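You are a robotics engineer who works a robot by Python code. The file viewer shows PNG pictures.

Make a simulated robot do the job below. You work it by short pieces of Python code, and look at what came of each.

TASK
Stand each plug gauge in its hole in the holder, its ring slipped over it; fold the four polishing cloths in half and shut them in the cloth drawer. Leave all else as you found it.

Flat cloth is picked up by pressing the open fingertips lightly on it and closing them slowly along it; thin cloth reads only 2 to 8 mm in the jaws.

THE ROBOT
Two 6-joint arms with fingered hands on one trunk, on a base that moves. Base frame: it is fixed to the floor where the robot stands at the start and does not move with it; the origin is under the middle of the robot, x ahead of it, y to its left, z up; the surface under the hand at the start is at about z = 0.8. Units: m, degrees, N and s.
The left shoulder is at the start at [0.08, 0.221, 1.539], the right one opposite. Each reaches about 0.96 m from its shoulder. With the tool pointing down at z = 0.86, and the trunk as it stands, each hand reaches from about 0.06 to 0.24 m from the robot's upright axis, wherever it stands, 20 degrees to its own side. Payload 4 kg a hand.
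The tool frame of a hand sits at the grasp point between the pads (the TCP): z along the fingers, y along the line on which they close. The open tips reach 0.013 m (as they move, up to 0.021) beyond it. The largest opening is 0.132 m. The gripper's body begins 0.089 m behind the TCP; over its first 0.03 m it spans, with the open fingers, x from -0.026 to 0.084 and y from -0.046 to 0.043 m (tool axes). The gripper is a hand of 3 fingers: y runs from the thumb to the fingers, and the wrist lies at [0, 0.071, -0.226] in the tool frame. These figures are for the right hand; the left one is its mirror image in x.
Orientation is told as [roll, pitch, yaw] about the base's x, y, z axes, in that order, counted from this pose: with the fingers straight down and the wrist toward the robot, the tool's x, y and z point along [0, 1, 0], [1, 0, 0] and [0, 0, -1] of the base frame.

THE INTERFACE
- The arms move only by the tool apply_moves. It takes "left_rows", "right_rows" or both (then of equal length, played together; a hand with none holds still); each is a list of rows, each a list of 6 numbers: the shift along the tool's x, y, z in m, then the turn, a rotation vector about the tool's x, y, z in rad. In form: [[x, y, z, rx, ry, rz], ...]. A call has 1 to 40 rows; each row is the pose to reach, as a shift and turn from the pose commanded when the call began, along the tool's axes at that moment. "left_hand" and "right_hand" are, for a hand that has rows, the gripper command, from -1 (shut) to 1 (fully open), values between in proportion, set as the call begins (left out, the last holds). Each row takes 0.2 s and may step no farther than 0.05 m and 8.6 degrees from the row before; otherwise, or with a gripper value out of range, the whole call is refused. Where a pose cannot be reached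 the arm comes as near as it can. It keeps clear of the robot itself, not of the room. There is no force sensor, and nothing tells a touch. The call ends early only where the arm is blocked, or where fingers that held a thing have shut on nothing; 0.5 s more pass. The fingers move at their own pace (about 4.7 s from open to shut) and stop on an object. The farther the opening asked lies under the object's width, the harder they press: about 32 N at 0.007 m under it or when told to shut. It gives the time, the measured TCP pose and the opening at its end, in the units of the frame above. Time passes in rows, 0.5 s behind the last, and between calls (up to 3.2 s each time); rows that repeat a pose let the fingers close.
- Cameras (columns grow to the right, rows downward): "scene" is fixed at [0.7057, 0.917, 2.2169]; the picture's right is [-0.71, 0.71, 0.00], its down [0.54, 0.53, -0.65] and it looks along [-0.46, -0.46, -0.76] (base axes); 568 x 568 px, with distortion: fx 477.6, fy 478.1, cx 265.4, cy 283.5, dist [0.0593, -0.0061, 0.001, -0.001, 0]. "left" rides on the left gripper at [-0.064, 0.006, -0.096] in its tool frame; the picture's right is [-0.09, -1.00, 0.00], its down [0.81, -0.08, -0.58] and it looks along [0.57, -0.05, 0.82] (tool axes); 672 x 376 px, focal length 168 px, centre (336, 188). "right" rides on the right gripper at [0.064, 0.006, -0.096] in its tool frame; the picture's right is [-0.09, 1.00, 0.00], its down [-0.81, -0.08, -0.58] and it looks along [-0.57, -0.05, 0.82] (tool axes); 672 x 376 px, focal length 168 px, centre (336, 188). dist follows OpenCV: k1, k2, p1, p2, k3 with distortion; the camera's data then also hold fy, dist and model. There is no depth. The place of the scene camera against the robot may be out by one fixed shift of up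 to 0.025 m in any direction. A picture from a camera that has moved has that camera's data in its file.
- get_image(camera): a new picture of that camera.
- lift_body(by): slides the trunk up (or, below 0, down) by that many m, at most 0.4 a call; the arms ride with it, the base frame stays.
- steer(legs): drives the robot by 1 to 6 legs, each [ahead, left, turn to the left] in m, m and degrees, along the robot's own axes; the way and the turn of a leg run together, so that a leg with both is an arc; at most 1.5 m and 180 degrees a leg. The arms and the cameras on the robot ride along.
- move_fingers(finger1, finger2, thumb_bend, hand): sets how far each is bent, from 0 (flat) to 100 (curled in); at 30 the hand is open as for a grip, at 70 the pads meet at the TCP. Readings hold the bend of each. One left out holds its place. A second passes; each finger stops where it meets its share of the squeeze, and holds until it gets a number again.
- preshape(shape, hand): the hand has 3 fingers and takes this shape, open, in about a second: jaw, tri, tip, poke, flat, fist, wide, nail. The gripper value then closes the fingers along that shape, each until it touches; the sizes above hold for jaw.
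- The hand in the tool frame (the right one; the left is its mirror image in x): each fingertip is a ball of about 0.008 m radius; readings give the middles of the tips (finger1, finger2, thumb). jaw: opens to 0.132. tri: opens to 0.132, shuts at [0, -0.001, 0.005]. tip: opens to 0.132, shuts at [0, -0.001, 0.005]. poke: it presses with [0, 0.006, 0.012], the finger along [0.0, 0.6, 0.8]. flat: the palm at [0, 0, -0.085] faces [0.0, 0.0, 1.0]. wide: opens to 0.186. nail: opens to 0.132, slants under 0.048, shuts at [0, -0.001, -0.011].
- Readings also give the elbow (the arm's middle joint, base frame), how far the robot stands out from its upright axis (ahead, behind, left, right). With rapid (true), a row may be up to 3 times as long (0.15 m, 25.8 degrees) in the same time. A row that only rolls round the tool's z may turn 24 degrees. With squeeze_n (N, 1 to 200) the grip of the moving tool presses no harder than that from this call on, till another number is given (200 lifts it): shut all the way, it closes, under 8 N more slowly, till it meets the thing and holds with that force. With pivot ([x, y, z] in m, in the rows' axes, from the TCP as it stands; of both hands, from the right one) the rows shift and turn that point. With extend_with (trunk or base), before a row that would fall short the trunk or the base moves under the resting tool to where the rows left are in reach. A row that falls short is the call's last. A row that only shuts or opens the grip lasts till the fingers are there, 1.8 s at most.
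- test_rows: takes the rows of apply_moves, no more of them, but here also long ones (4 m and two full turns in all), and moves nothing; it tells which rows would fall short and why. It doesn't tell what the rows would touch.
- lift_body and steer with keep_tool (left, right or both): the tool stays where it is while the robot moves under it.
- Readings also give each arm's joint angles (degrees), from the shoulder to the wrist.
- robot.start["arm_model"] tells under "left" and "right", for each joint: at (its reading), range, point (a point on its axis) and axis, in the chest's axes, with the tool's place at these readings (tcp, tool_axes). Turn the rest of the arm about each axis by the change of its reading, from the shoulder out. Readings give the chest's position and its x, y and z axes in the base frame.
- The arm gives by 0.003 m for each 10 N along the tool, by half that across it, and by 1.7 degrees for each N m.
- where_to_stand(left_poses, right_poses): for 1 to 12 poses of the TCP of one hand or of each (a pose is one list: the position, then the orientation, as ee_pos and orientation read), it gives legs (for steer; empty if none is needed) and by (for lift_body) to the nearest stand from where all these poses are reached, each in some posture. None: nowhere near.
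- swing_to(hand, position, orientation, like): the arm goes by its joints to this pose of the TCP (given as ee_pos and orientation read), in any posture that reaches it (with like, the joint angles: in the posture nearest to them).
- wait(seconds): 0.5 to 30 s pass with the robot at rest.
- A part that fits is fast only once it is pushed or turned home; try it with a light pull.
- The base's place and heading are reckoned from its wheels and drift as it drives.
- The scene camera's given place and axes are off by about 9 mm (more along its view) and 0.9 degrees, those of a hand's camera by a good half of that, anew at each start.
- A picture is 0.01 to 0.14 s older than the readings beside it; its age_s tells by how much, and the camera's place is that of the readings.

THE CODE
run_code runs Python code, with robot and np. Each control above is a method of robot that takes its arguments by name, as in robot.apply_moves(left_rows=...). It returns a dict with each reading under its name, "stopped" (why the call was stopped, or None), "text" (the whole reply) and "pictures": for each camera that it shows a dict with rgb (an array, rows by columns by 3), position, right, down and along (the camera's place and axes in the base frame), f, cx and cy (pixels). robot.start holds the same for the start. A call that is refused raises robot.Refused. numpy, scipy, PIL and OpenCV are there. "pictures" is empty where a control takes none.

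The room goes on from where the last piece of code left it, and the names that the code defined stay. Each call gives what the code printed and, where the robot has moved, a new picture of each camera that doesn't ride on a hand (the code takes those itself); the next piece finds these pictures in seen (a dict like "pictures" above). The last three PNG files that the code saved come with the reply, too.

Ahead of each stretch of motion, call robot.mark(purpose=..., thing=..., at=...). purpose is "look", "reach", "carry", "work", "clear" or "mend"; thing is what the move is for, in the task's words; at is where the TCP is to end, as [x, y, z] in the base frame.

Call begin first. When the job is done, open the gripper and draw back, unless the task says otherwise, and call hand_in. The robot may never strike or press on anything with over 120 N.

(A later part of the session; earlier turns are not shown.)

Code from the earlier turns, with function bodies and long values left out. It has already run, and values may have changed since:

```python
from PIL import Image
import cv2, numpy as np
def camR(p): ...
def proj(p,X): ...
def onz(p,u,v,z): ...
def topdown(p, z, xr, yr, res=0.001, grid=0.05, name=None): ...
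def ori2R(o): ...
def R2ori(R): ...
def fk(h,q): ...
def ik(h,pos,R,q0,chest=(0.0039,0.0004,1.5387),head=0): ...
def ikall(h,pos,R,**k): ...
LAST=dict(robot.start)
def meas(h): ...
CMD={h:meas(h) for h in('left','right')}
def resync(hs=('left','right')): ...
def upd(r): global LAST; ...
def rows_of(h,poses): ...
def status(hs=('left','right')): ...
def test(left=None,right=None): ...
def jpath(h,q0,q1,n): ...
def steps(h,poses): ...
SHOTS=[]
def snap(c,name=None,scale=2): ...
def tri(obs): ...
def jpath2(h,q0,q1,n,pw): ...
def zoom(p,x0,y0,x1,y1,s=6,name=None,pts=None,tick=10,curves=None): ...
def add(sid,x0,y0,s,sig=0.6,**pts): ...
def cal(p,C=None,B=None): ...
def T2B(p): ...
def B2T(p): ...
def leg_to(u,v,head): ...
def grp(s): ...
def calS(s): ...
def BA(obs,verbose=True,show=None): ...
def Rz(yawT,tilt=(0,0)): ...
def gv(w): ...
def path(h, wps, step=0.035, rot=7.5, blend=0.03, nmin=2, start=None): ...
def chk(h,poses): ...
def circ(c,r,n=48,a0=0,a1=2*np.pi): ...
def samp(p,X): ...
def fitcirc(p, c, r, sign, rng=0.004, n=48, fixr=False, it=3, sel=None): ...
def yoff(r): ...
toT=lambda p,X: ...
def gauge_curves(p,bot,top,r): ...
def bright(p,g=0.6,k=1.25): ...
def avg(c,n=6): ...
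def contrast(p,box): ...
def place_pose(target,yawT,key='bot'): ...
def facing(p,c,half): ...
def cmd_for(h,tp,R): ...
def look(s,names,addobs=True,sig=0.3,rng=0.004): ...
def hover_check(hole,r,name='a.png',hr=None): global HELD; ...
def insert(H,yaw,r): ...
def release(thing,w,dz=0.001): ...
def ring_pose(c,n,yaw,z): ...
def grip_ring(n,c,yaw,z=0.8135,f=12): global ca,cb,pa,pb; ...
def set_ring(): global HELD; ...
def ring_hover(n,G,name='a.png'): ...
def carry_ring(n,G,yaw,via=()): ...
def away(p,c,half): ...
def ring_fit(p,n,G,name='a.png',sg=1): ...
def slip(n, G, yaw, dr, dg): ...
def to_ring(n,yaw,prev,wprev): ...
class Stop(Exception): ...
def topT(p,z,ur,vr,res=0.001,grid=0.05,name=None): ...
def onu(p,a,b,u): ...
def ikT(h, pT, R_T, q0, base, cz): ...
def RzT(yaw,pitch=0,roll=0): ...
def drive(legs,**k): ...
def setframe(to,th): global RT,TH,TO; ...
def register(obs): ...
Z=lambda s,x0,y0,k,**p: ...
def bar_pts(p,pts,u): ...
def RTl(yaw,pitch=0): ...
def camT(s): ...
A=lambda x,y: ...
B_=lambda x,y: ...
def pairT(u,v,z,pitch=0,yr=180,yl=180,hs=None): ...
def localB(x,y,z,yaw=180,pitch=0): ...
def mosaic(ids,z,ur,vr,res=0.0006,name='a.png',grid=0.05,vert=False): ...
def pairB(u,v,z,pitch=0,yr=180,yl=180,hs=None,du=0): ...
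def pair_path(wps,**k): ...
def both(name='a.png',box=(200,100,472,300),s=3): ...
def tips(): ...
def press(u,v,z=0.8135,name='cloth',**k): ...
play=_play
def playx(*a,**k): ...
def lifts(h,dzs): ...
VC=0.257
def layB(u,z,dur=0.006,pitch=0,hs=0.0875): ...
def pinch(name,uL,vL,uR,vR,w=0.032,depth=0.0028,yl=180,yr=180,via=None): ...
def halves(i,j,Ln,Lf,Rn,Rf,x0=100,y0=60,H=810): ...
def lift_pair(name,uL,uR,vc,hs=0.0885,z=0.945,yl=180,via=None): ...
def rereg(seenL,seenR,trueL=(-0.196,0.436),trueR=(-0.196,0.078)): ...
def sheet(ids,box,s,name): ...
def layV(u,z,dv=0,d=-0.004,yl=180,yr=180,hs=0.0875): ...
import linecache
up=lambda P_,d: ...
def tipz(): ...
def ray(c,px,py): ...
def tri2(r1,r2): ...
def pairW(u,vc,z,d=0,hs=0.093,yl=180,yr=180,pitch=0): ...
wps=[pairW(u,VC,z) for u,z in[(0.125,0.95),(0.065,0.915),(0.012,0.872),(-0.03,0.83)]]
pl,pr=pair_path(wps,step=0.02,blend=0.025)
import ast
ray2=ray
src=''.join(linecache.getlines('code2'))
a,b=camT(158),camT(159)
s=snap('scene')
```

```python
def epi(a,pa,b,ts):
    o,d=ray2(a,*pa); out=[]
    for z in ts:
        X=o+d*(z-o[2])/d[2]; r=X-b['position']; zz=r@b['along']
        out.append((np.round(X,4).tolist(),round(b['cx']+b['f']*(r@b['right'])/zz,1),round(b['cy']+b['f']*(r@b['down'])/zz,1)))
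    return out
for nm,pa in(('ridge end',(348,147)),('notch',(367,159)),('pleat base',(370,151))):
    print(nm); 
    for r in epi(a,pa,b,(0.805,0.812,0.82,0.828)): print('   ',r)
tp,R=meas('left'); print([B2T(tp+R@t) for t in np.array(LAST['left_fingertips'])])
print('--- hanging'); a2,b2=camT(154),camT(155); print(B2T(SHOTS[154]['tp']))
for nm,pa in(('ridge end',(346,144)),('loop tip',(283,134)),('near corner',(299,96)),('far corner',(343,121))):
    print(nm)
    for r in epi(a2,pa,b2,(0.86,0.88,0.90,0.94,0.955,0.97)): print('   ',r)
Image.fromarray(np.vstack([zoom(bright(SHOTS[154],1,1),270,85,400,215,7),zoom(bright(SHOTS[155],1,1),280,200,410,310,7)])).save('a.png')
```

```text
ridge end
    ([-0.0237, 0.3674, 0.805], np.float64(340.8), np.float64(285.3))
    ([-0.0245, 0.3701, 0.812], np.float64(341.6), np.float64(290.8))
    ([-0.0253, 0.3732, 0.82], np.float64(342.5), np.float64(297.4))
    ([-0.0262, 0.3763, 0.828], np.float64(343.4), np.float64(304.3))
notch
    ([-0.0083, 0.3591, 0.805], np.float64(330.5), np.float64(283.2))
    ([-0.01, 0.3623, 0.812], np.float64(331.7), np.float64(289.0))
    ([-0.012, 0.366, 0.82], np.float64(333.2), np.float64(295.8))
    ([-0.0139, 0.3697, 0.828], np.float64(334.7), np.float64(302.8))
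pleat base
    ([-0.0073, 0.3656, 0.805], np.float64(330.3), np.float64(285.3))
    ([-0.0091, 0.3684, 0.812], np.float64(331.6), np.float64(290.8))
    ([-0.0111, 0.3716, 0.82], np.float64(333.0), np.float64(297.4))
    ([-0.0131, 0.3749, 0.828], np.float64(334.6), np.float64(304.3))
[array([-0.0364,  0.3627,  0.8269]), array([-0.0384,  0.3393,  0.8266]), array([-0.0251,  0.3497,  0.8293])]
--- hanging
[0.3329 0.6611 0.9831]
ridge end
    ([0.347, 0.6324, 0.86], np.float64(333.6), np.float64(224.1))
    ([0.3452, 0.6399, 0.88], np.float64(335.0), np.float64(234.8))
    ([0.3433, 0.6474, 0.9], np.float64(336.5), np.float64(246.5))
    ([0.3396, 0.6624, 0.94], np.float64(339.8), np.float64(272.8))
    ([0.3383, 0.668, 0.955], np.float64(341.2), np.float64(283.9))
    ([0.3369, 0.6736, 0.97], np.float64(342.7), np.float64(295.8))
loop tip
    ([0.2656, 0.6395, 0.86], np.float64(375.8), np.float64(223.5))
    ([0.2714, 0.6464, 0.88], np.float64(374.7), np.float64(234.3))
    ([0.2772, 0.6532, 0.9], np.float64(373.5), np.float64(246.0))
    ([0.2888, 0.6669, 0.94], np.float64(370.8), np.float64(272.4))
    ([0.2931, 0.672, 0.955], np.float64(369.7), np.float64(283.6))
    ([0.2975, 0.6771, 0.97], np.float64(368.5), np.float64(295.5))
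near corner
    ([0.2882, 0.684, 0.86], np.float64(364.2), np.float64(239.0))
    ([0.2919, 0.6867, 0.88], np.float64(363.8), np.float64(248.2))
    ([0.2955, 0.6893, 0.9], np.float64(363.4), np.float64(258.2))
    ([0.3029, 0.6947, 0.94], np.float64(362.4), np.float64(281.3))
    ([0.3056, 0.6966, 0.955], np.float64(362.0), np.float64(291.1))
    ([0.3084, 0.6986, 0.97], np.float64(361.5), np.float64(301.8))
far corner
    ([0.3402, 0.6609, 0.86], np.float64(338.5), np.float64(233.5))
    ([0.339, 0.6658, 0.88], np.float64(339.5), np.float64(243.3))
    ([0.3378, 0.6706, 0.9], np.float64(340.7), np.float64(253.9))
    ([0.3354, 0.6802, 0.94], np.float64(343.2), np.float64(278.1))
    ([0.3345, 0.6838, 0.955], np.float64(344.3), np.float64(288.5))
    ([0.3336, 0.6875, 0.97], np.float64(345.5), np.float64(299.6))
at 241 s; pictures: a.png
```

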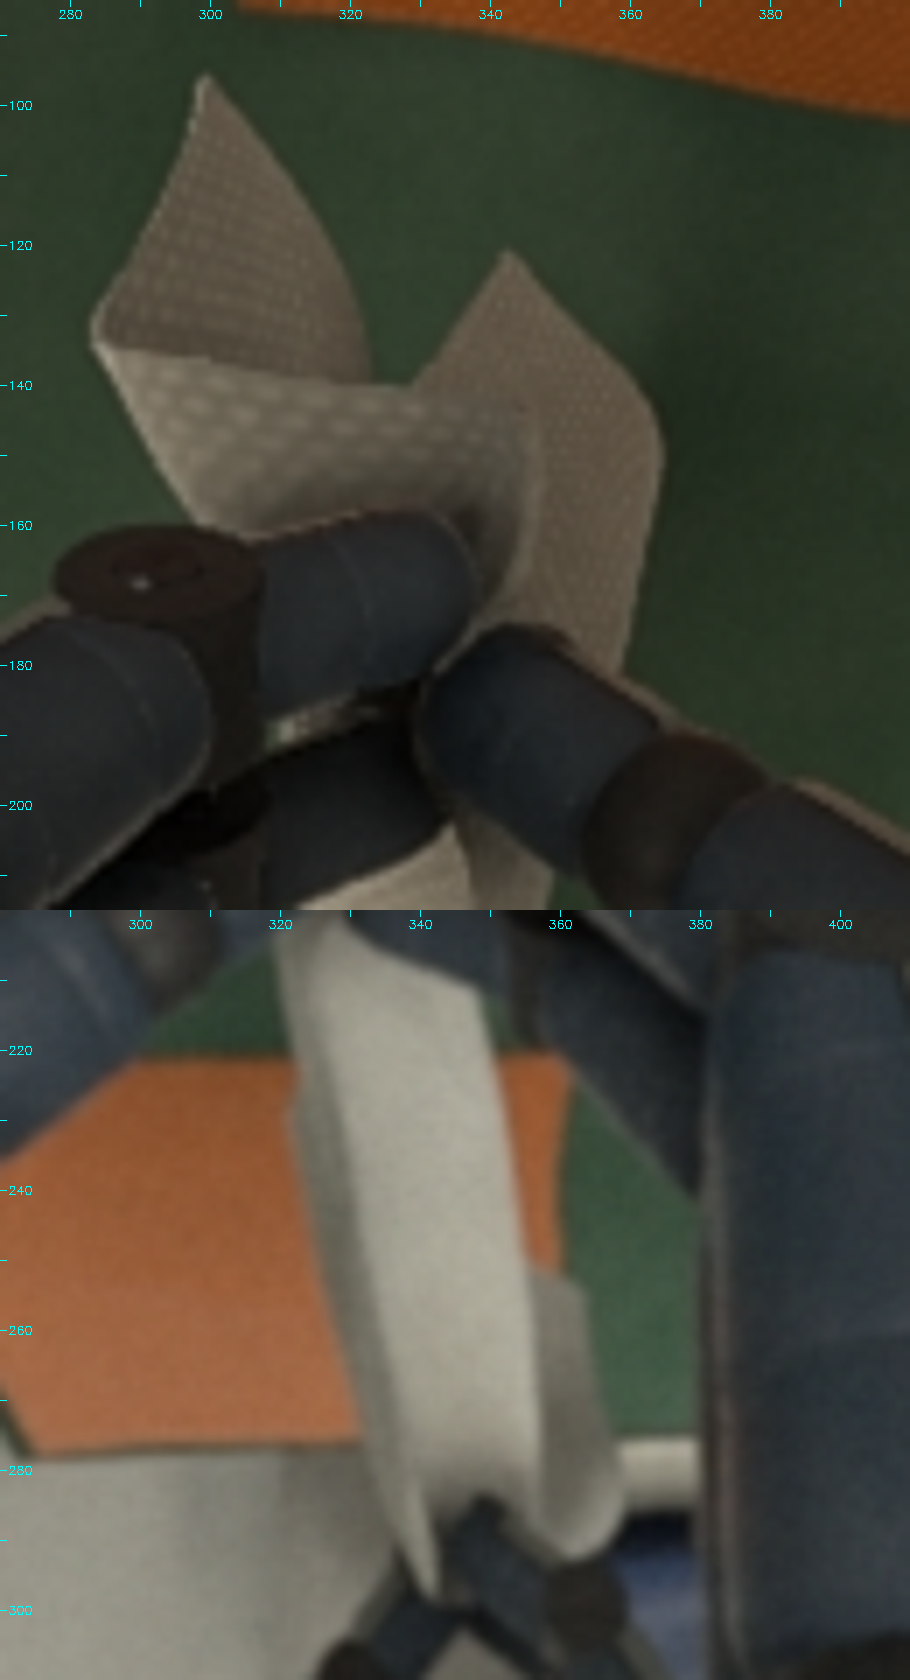

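```python
robot.mark(purpose='mend',thing='white polishing cloth',at=CMD['left'][0].tolist())
r=robot.move_fingers(finger1=55,hand='left'); upd(r); print(r['stopped']); tipz()
i,j=both('a.png',box=(230,80,490,310),s=4)
```

```text
None
left tip z [0.8251 0.8262 0.8283] y [ 0.0317  0.0076 -0.003 ] w 0.0217 [56.0, 70.0, 75.0]
right tip z [0.826  0.8272 0.8292] y [ 0.0071  0.0066 -0.005 ] w 0.0056 [71.0, 71.0, 76.0]
shot 161 left
shot 162 right
at 242 s; pictures: scene, a.png
```

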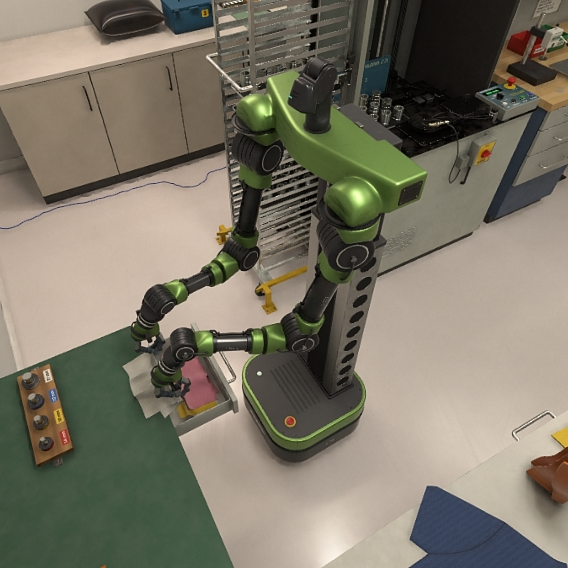

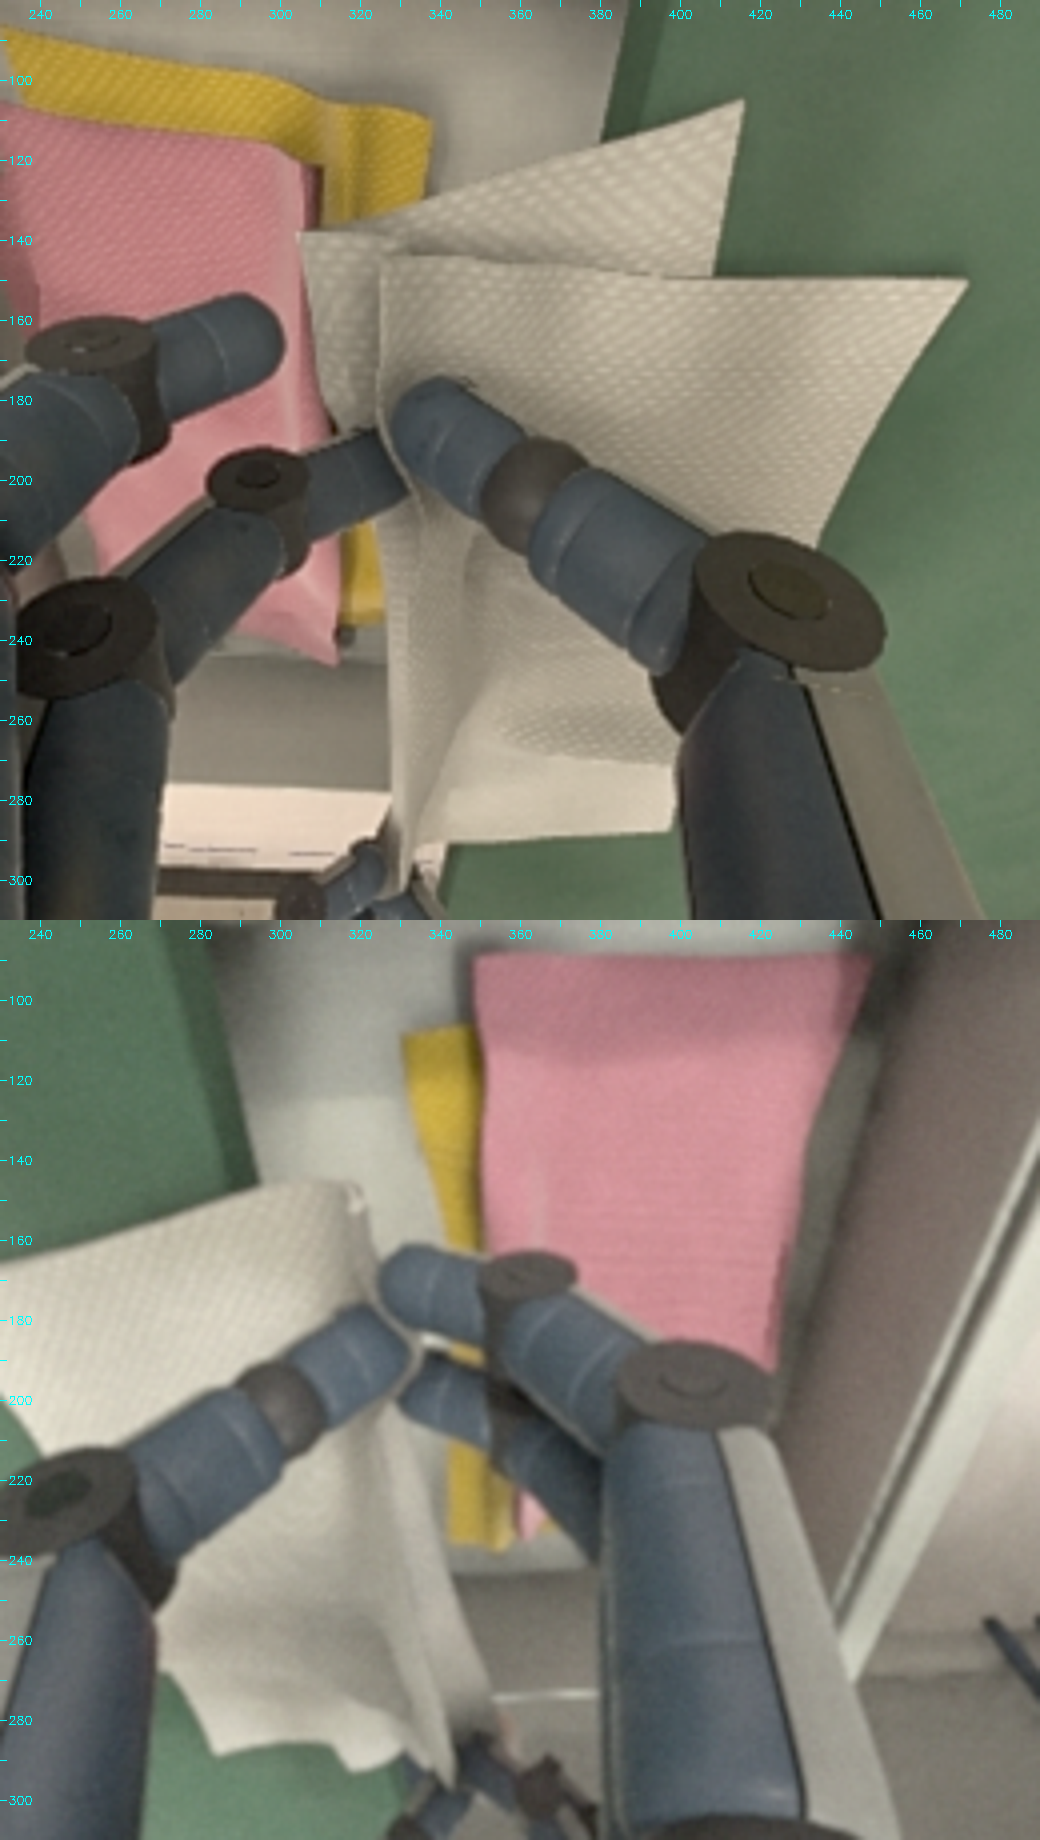

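```python
wps=[pairW(u,VC,z,hs=0.0925) for u,z in[(0.0,0.89),(0.06,0.945),(0.12,0.955)]]
robot.mark(purpose='mend',thing='white polishing cloth',at=wps[-1]['right'][0].tolist())
pl,pr=pair_path(wps,step=0.02,blend=0.03); test(pl,pr); play(pl,pr); tipz()
i,j=both('a.png',box=(230,80,490,310),s=4)
```

```text
every row is in reach
left fingertips at the last pose, as now bent (base frame): [[0.524, 0.147, 0.95], [0.539, 0.116, 0.951], [0.554, 0.124, 0.954]]
right fingertips at the last pose, as now bent (base frame): [[0.48, -0.059, 0.952], [0.488, -0.036, 0.952], [0.496, -0.051, 0.954]]
left pos [0.5515 0.1254 0.9552] ori [-0.1, 0.0, 160.9] w 0.0223 err(mm) [ 0.  -0.2  0.2] q [-13.5, 36.5, 0.0, 74.7, -8.6, -71.9, -167.7]
right pos [ 0.491  -0.0492  0.9548] ori [-0.2, 0.1, 161.2] w 0.0053 err(mm) [-0.4  0.2 -0.2] q [-11.9, 35.3, 0.0, 76.7, -8.4, -72.5, -167.7]
t 245.3 stopped None base [-0.1625, 0.2704, -18.3] chest [-0.1583, 0.2711, 1.3739]
left tip z [0.9498 0.9513 0.9542] y [ 0.0333  0.0076 -0.0019] w 0.0223 [55.0, 70.0, 75.0]
right tip z [0.9504 0.9519 0.9536] y [ 0.0071  0.0052 -0.005 ] w 0.0053 [71.0, 71.0, 76.0]
shot 163 left
shot 164 right
at 245 s; pictures: scene, a.png
```

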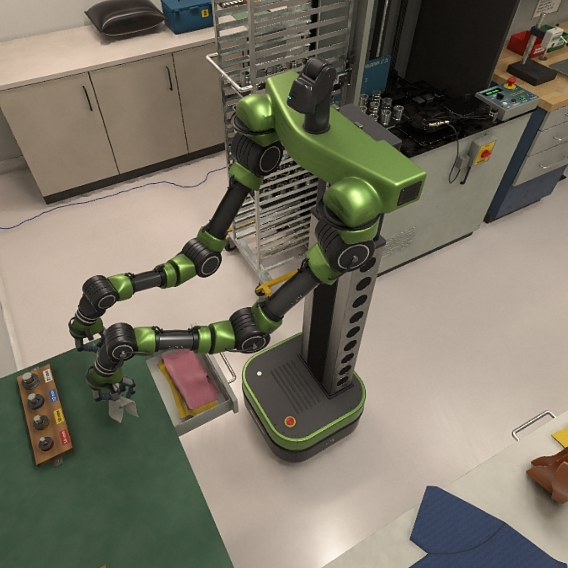

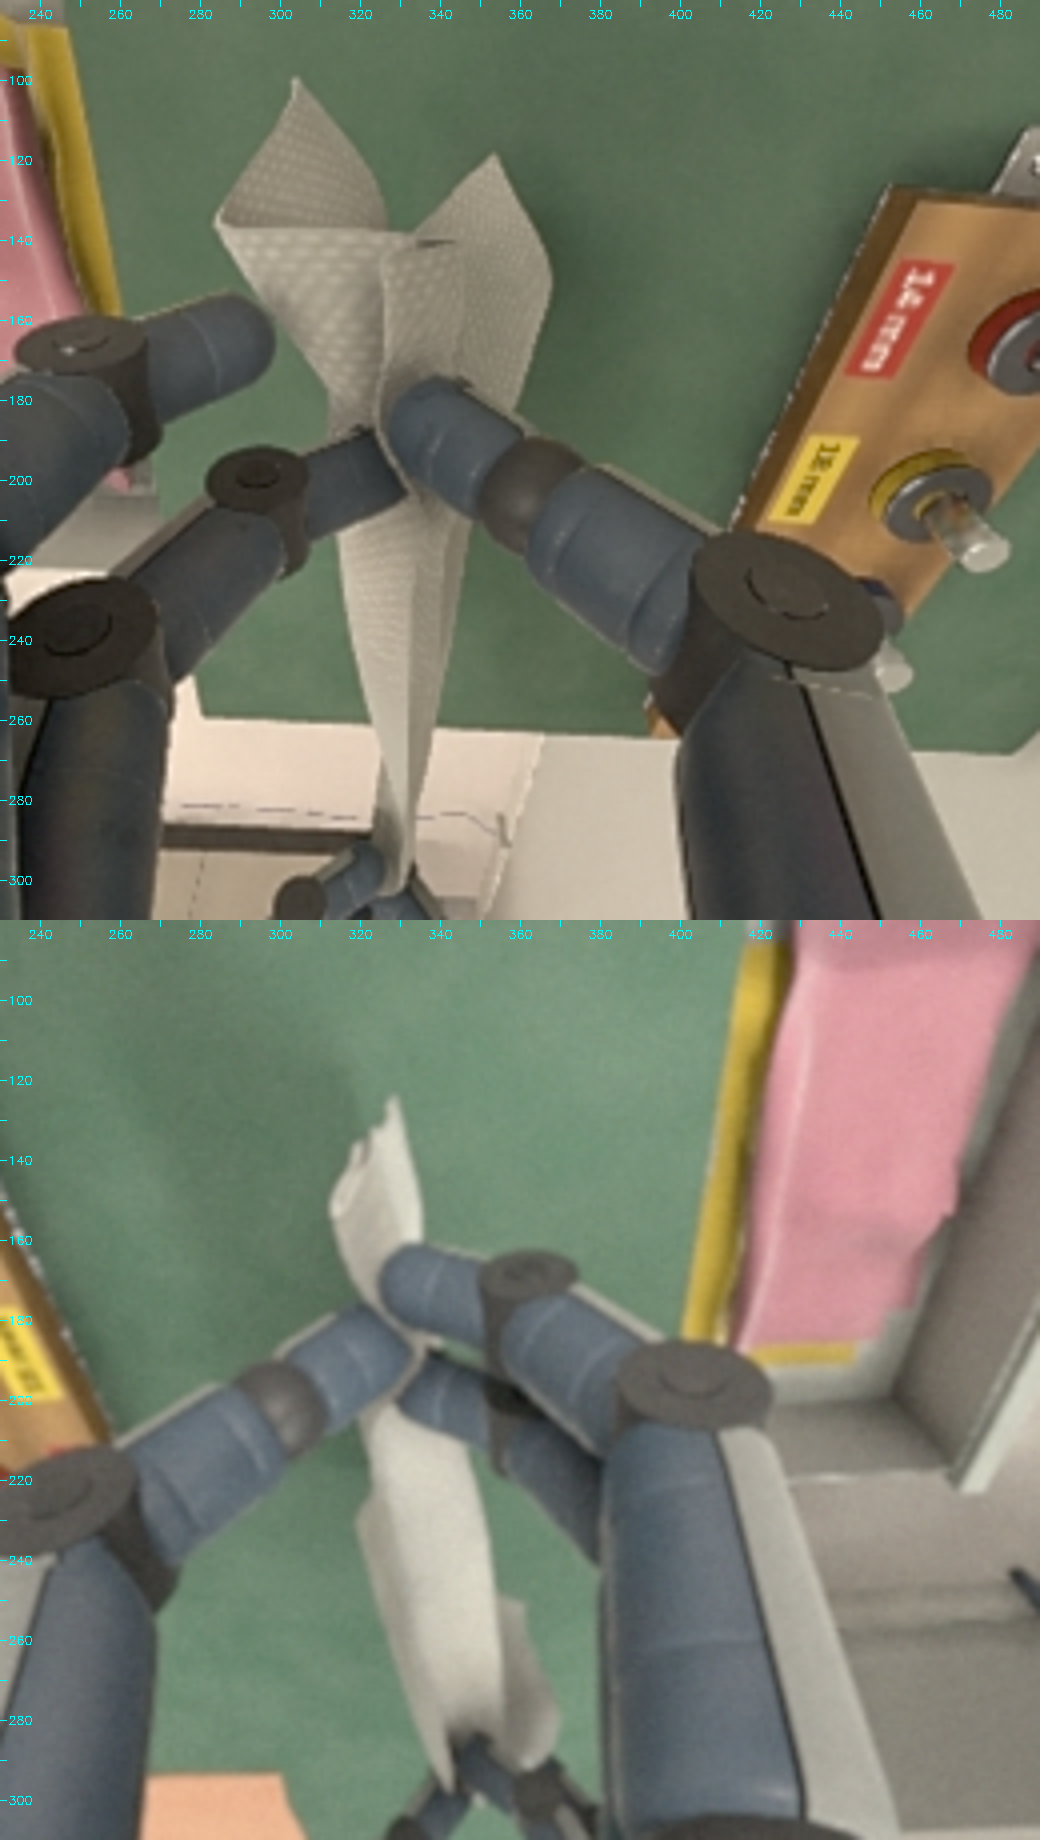

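```python
Image.fromarray(np.vstack([zoom(bright(SHOTS[163],1,1.1),280,115,380,205,10),zoom(bright(SHOTS[161],1,1.1),280,120,380,190,10)])).save('a.png')
Image.fromarray(np.vstack([zoom(bright(SHOTS[152],1,1.1),250,110,390,200,7),zoom(bright(SHOTS[153],1,1.1),280,255,420,310,7)])).save('b.png')
s=snap('scene'); zoom(bright(s,0.9,1.0),60,320,170,430,9,'c.png');
```

```text
shot 165 scene
at 246 s; pictures: a.png, b.png, c.png
```

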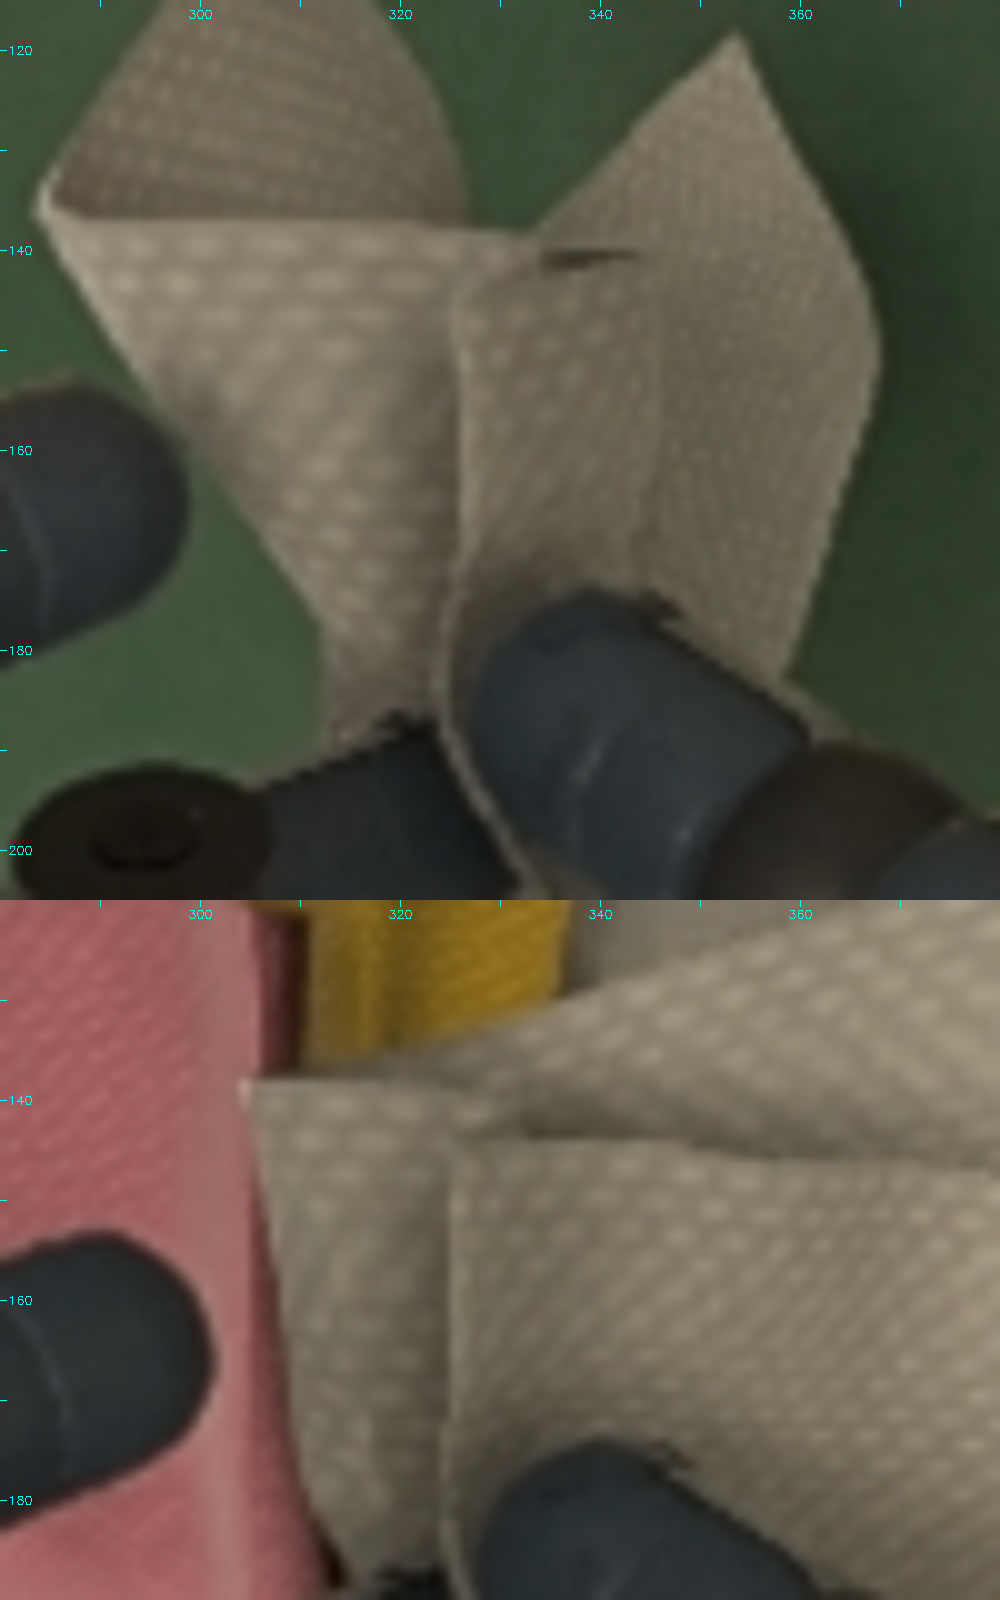

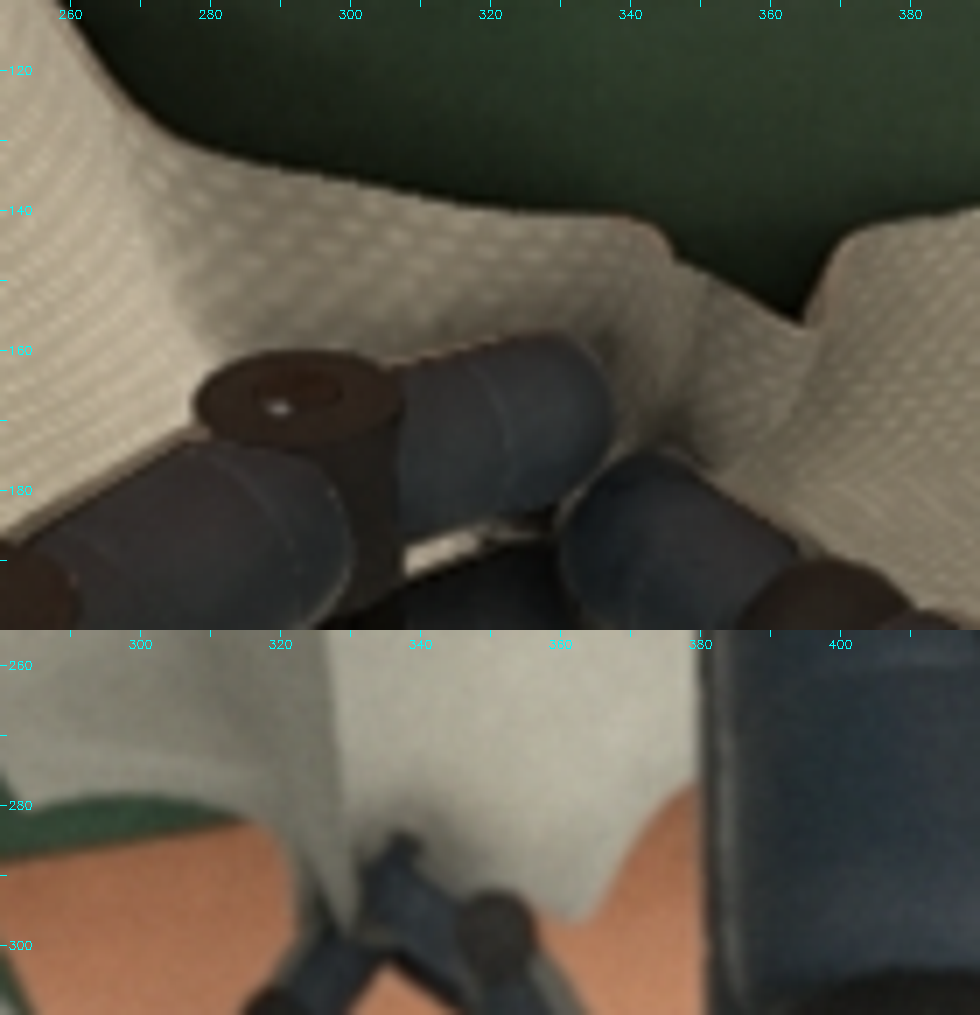

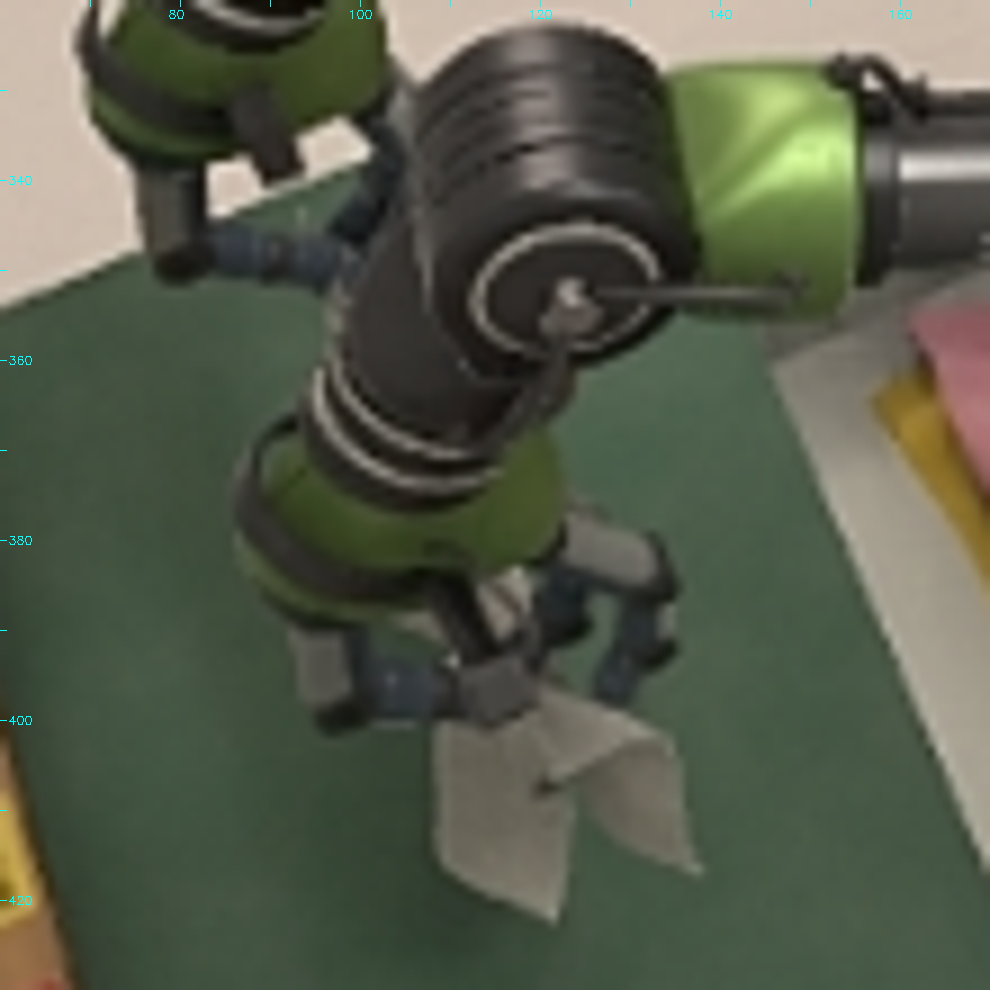

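```python
wps=[pairW(u,VC+dv,z,hs=0.0925) for u,dv,z in[(0.20,-0.02,0.945),(0.16,-0.018,0.895),(0.128,-0.014,0.845),(0.105,-0.010,0.8225),(0.035,0.004,0.8215)]]
robot.mark(purpose='mend',thing='white polishing cloth',at=wps[-1]['right'][0].tolist())
pl,pr=pair_path(wps,step=0.018,blend=0.02); test(pl,pr)
```

```text
every row is in reach
left fingertips at the last pose, as now bent (base frame): [[0.445, 0.179, 0.817], [0.46, 0.148, 0.818], [0.474, 0.156, 0.821]]
right fingertips at the last pose, as now bent (base frame): [[0.401, -0.027, 0.819], [0.41, -0.005, 0.819], [0.417, -0.02, 0.821]]
at 246 s; pictures: scene
```

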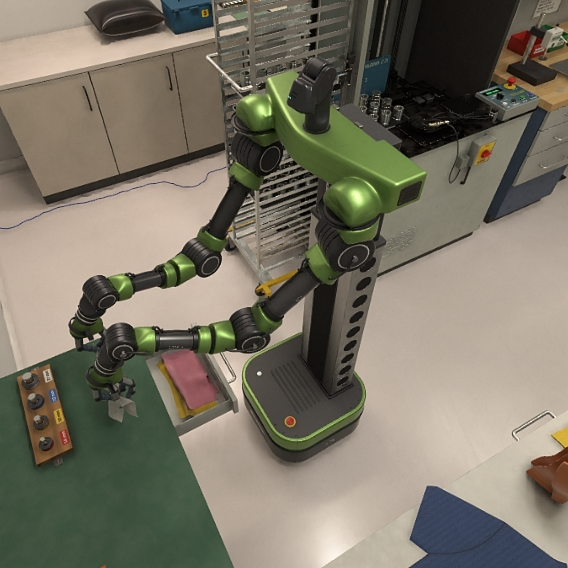

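```python
play(pl,pr); tipz()
i,j=both('a.png',box=(200,70,510,310),s=3)
mosaic([i,j],0.803,(-0.04,0.2),(0.08,0.44),0.0005,'b.png')
```

```text
left pos [0.4719 0.157  0.8222] ori [-0.1, 0.2, 160.9] w 0.0223 err(mm) [-0.5  0.1  0.7] q [-15.2, 19.2, 0.0, 79.9, -10.7, -60.1, -163.7]
right pos [ 0.4121 -0.0181  0.8217] ori [-0.2, 0.4, 161.1] w 0.0053 err(mm) [-0.2 -0.1  0.2] q [-14.4, 18.5, 0.0, 80.9, -11.1, -60.2, -162.7]
t 250.6 stopped None base [-0.1625, 0.2704, -18.3] chest [-0.16, 0.2717, 1.374]
left tip z [0.8167 0.8183 0.8212] y [ 0.0333  0.0076 -0.0019] w 0.0223 [55.0, 70.0, 75.0]
right tip z [0.8173 0.8188 0.8205] y [ 0.0071  0.0052 -0.005 ] w 0.0053 [71.0, 71.0, 76.0]
shot 166 left
shot 167 right
at 251 s; pictures: scene, a.png, b.png
```

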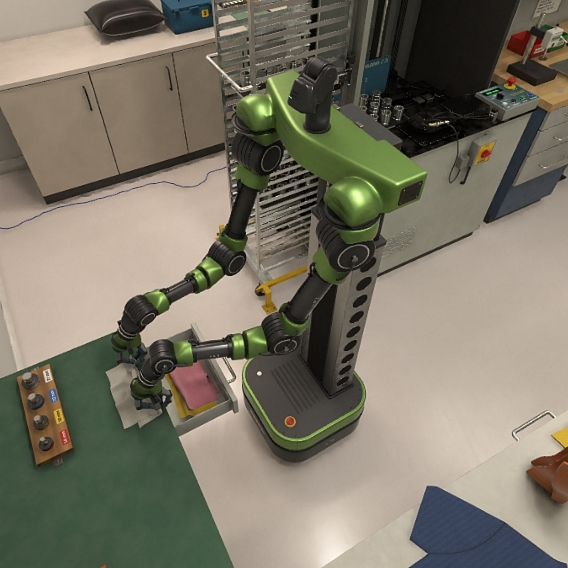

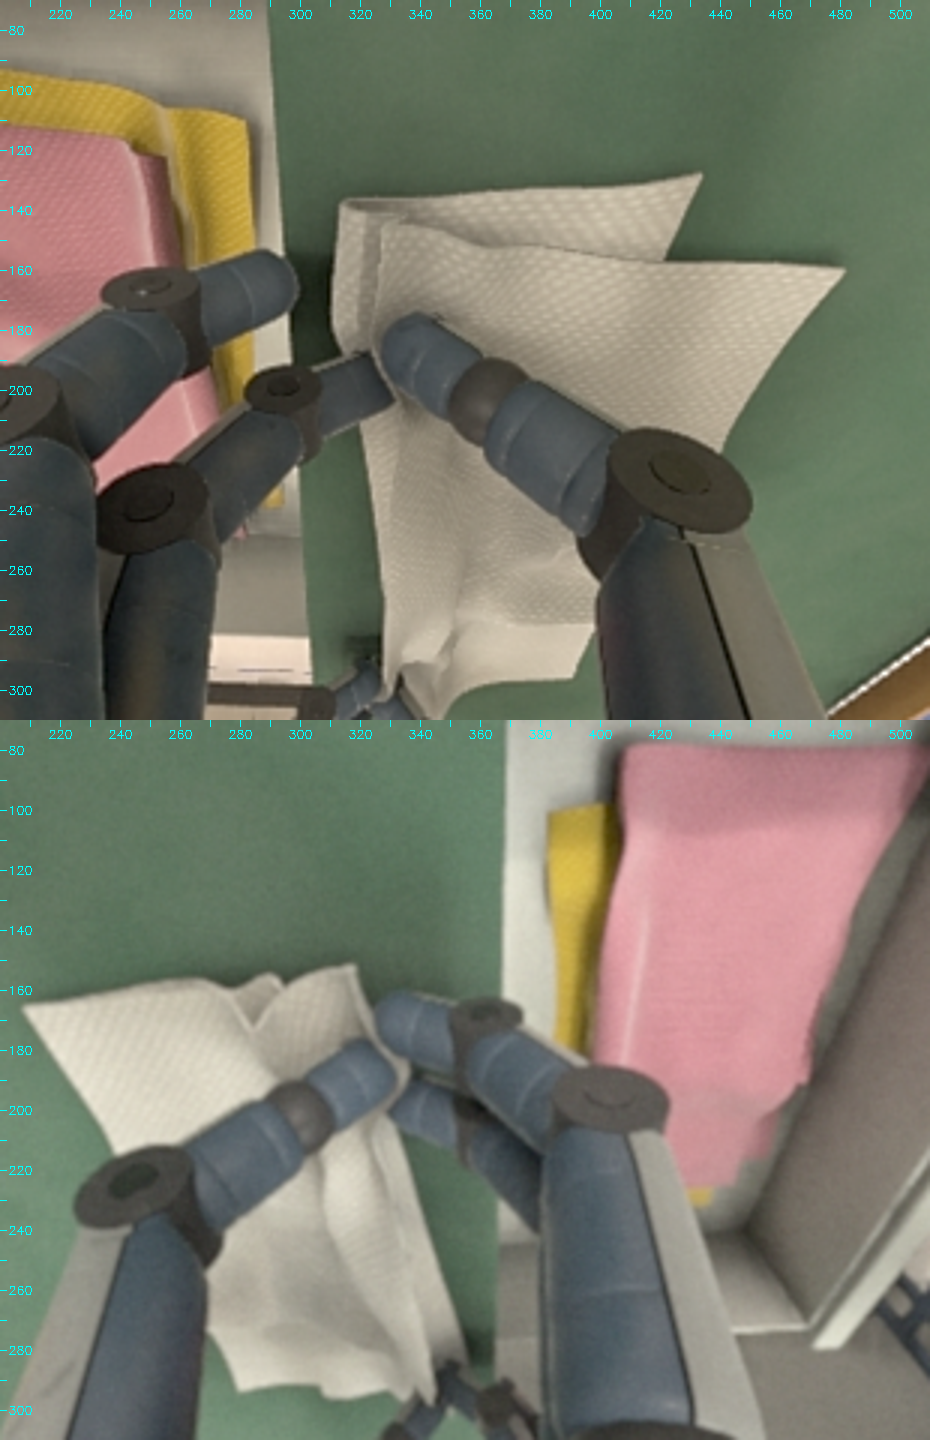

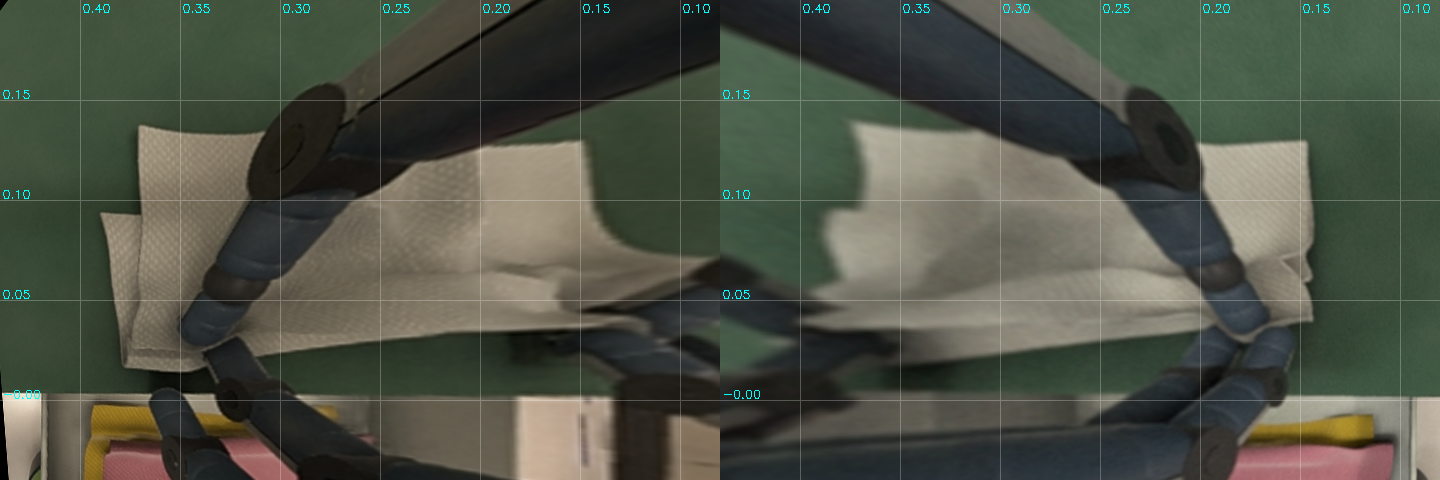

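```python
def pw(uL,zL,uR,zR,dv=0.004,hs=0.0925): return {'left':(T2B([uL,VC+dv+hs,zL]),RTl(180)),'right':(T2B([uR,VC+dv-hs,zR]),RTl(180))}
seq=[pw(0.037,0.817,0.036,0.8215),pw(0.037,0.8133,0.035,0.8215),pw(0.032,0.8133,0.030,0.8215),pw(0.025,0.8133,0.023,0.8215),pw(0.018,0.8133,0.016,0.8215),pw(0.013,0.8133,0.012,0.8215)]
robot.mark(purpose='mend',thing='white polishing cloth',at=seq[-1]['left'][0].tolist())
play([s['left'] for s in seq],[s['right'] for s in seq]); tipz()
i,j=both('a.png',box=(200,70,510,310),s=3)
mosaic([i,j],0.803,(-0.04,0.2),(0.08,0.44),0.0005,'b.png')
```

```text
left pos [0.4516 0.1635 0.8143] ori [-0.1, 0.2, 160.9] w 0.022 err(mm) [ 0.  -0.6  1. ] q [-15.8, 15.9, 0.0, 83.4, -11.1, -60.4, -163.0]
right pos [ 0.3908 -0.0106  0.8221] ori [-0.2, 0.3, 161.1] w 0.0053 err(mm) [ 0.2 -0.   0.6] q [-15.2, 15.0, 0.0, 85.8, -11.4, -61.9, -162.3]
t 252.2 stopped None base [-0.1625, 0.2704, -18.3] chest [-0.16, 0.2717, 1.374]
left tip z [0.8088 0.8104 0.8133] y [ 0.0333  0.0076 -0.0019] w 0.022 [55.0, 70.0, 75.0]
right tip z [0.8177 0.8192 0.8209] y [ 0.0071  0.0052 -0.005 ] w 0.0053 [71.0, 71.0, 76.0]
shot 168 left
shot 169 right
at 252 s; pictures: scene, a.png, b.png
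```

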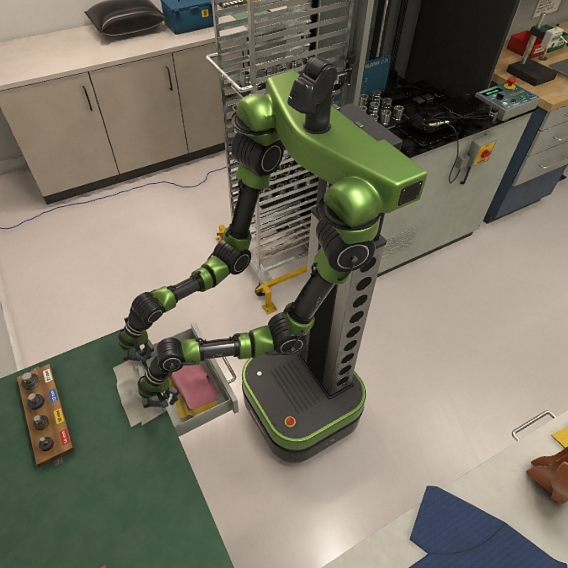

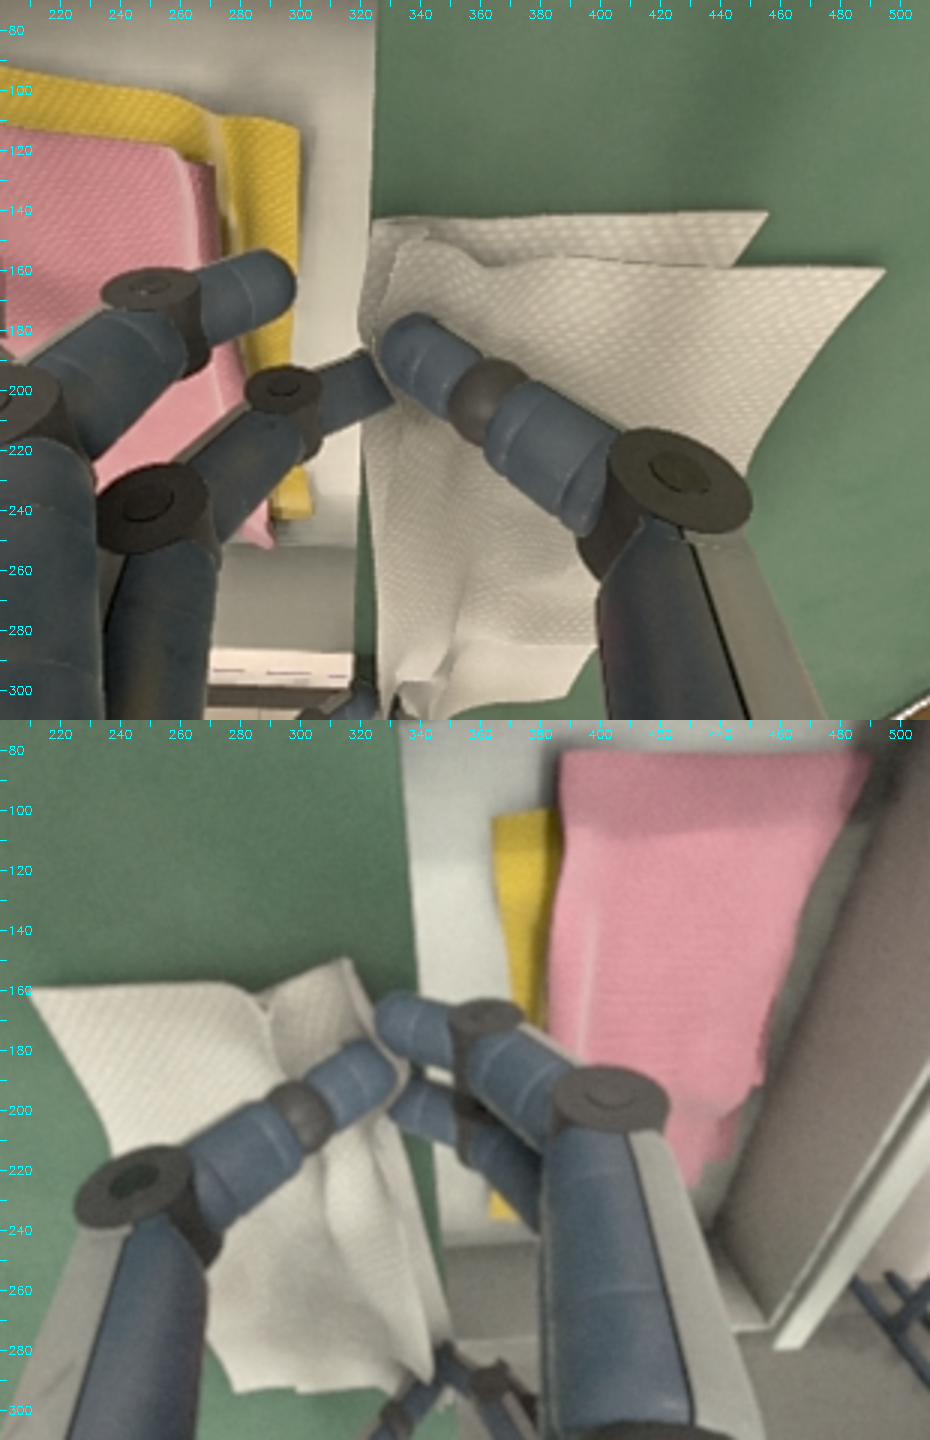

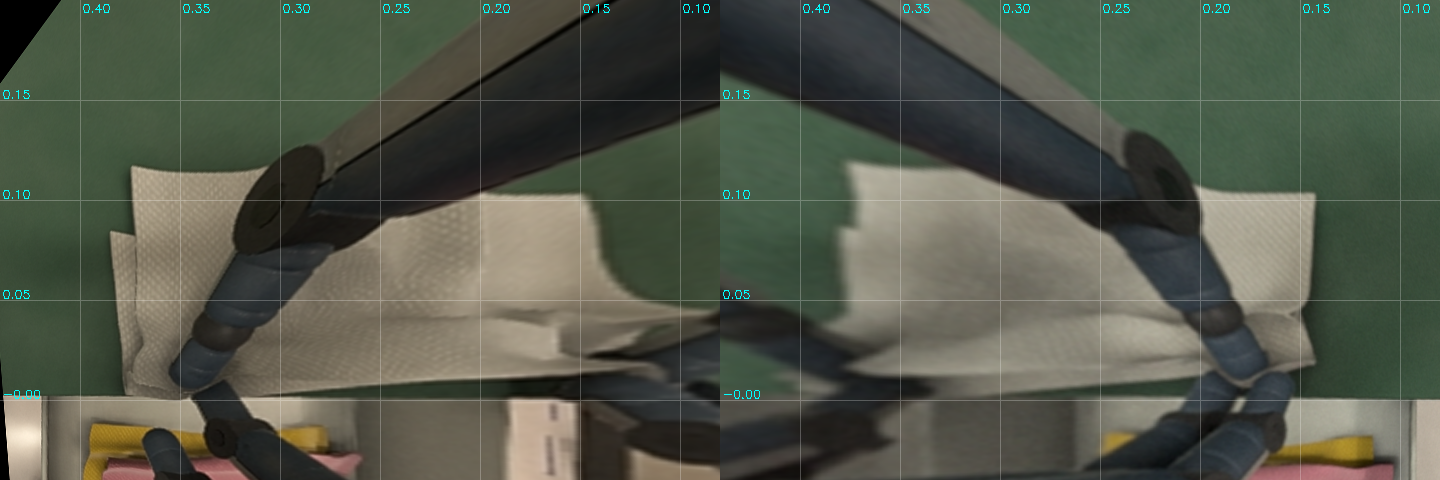

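```python
r=robot.move_fingers(finger1=72,hand='left'); upd(r); print(r['stopped']); tipz()
i,j=both('a.png',box=(200,70,510,310),s=3)
mosaic([i,j],0.803,(-0.04,0.2),(0.08,0.44),0.0005,'b.png')
```

```text
None
left tip z [0.8102 0.8107 0.814 ] y [ 0.0127  0.0076 -0.0026] w 0.005 [67.0, 70.0, 75.0]
right tip z [0.8178 0.8193 0.821 ] y [ 0.0071  0.0052 -0.005 ] w 0.0053 [71.0, 71.0, 76.0]
shot 170 left
shot 171 right
at 254 s; pictures: scene, a.png, b.png
```

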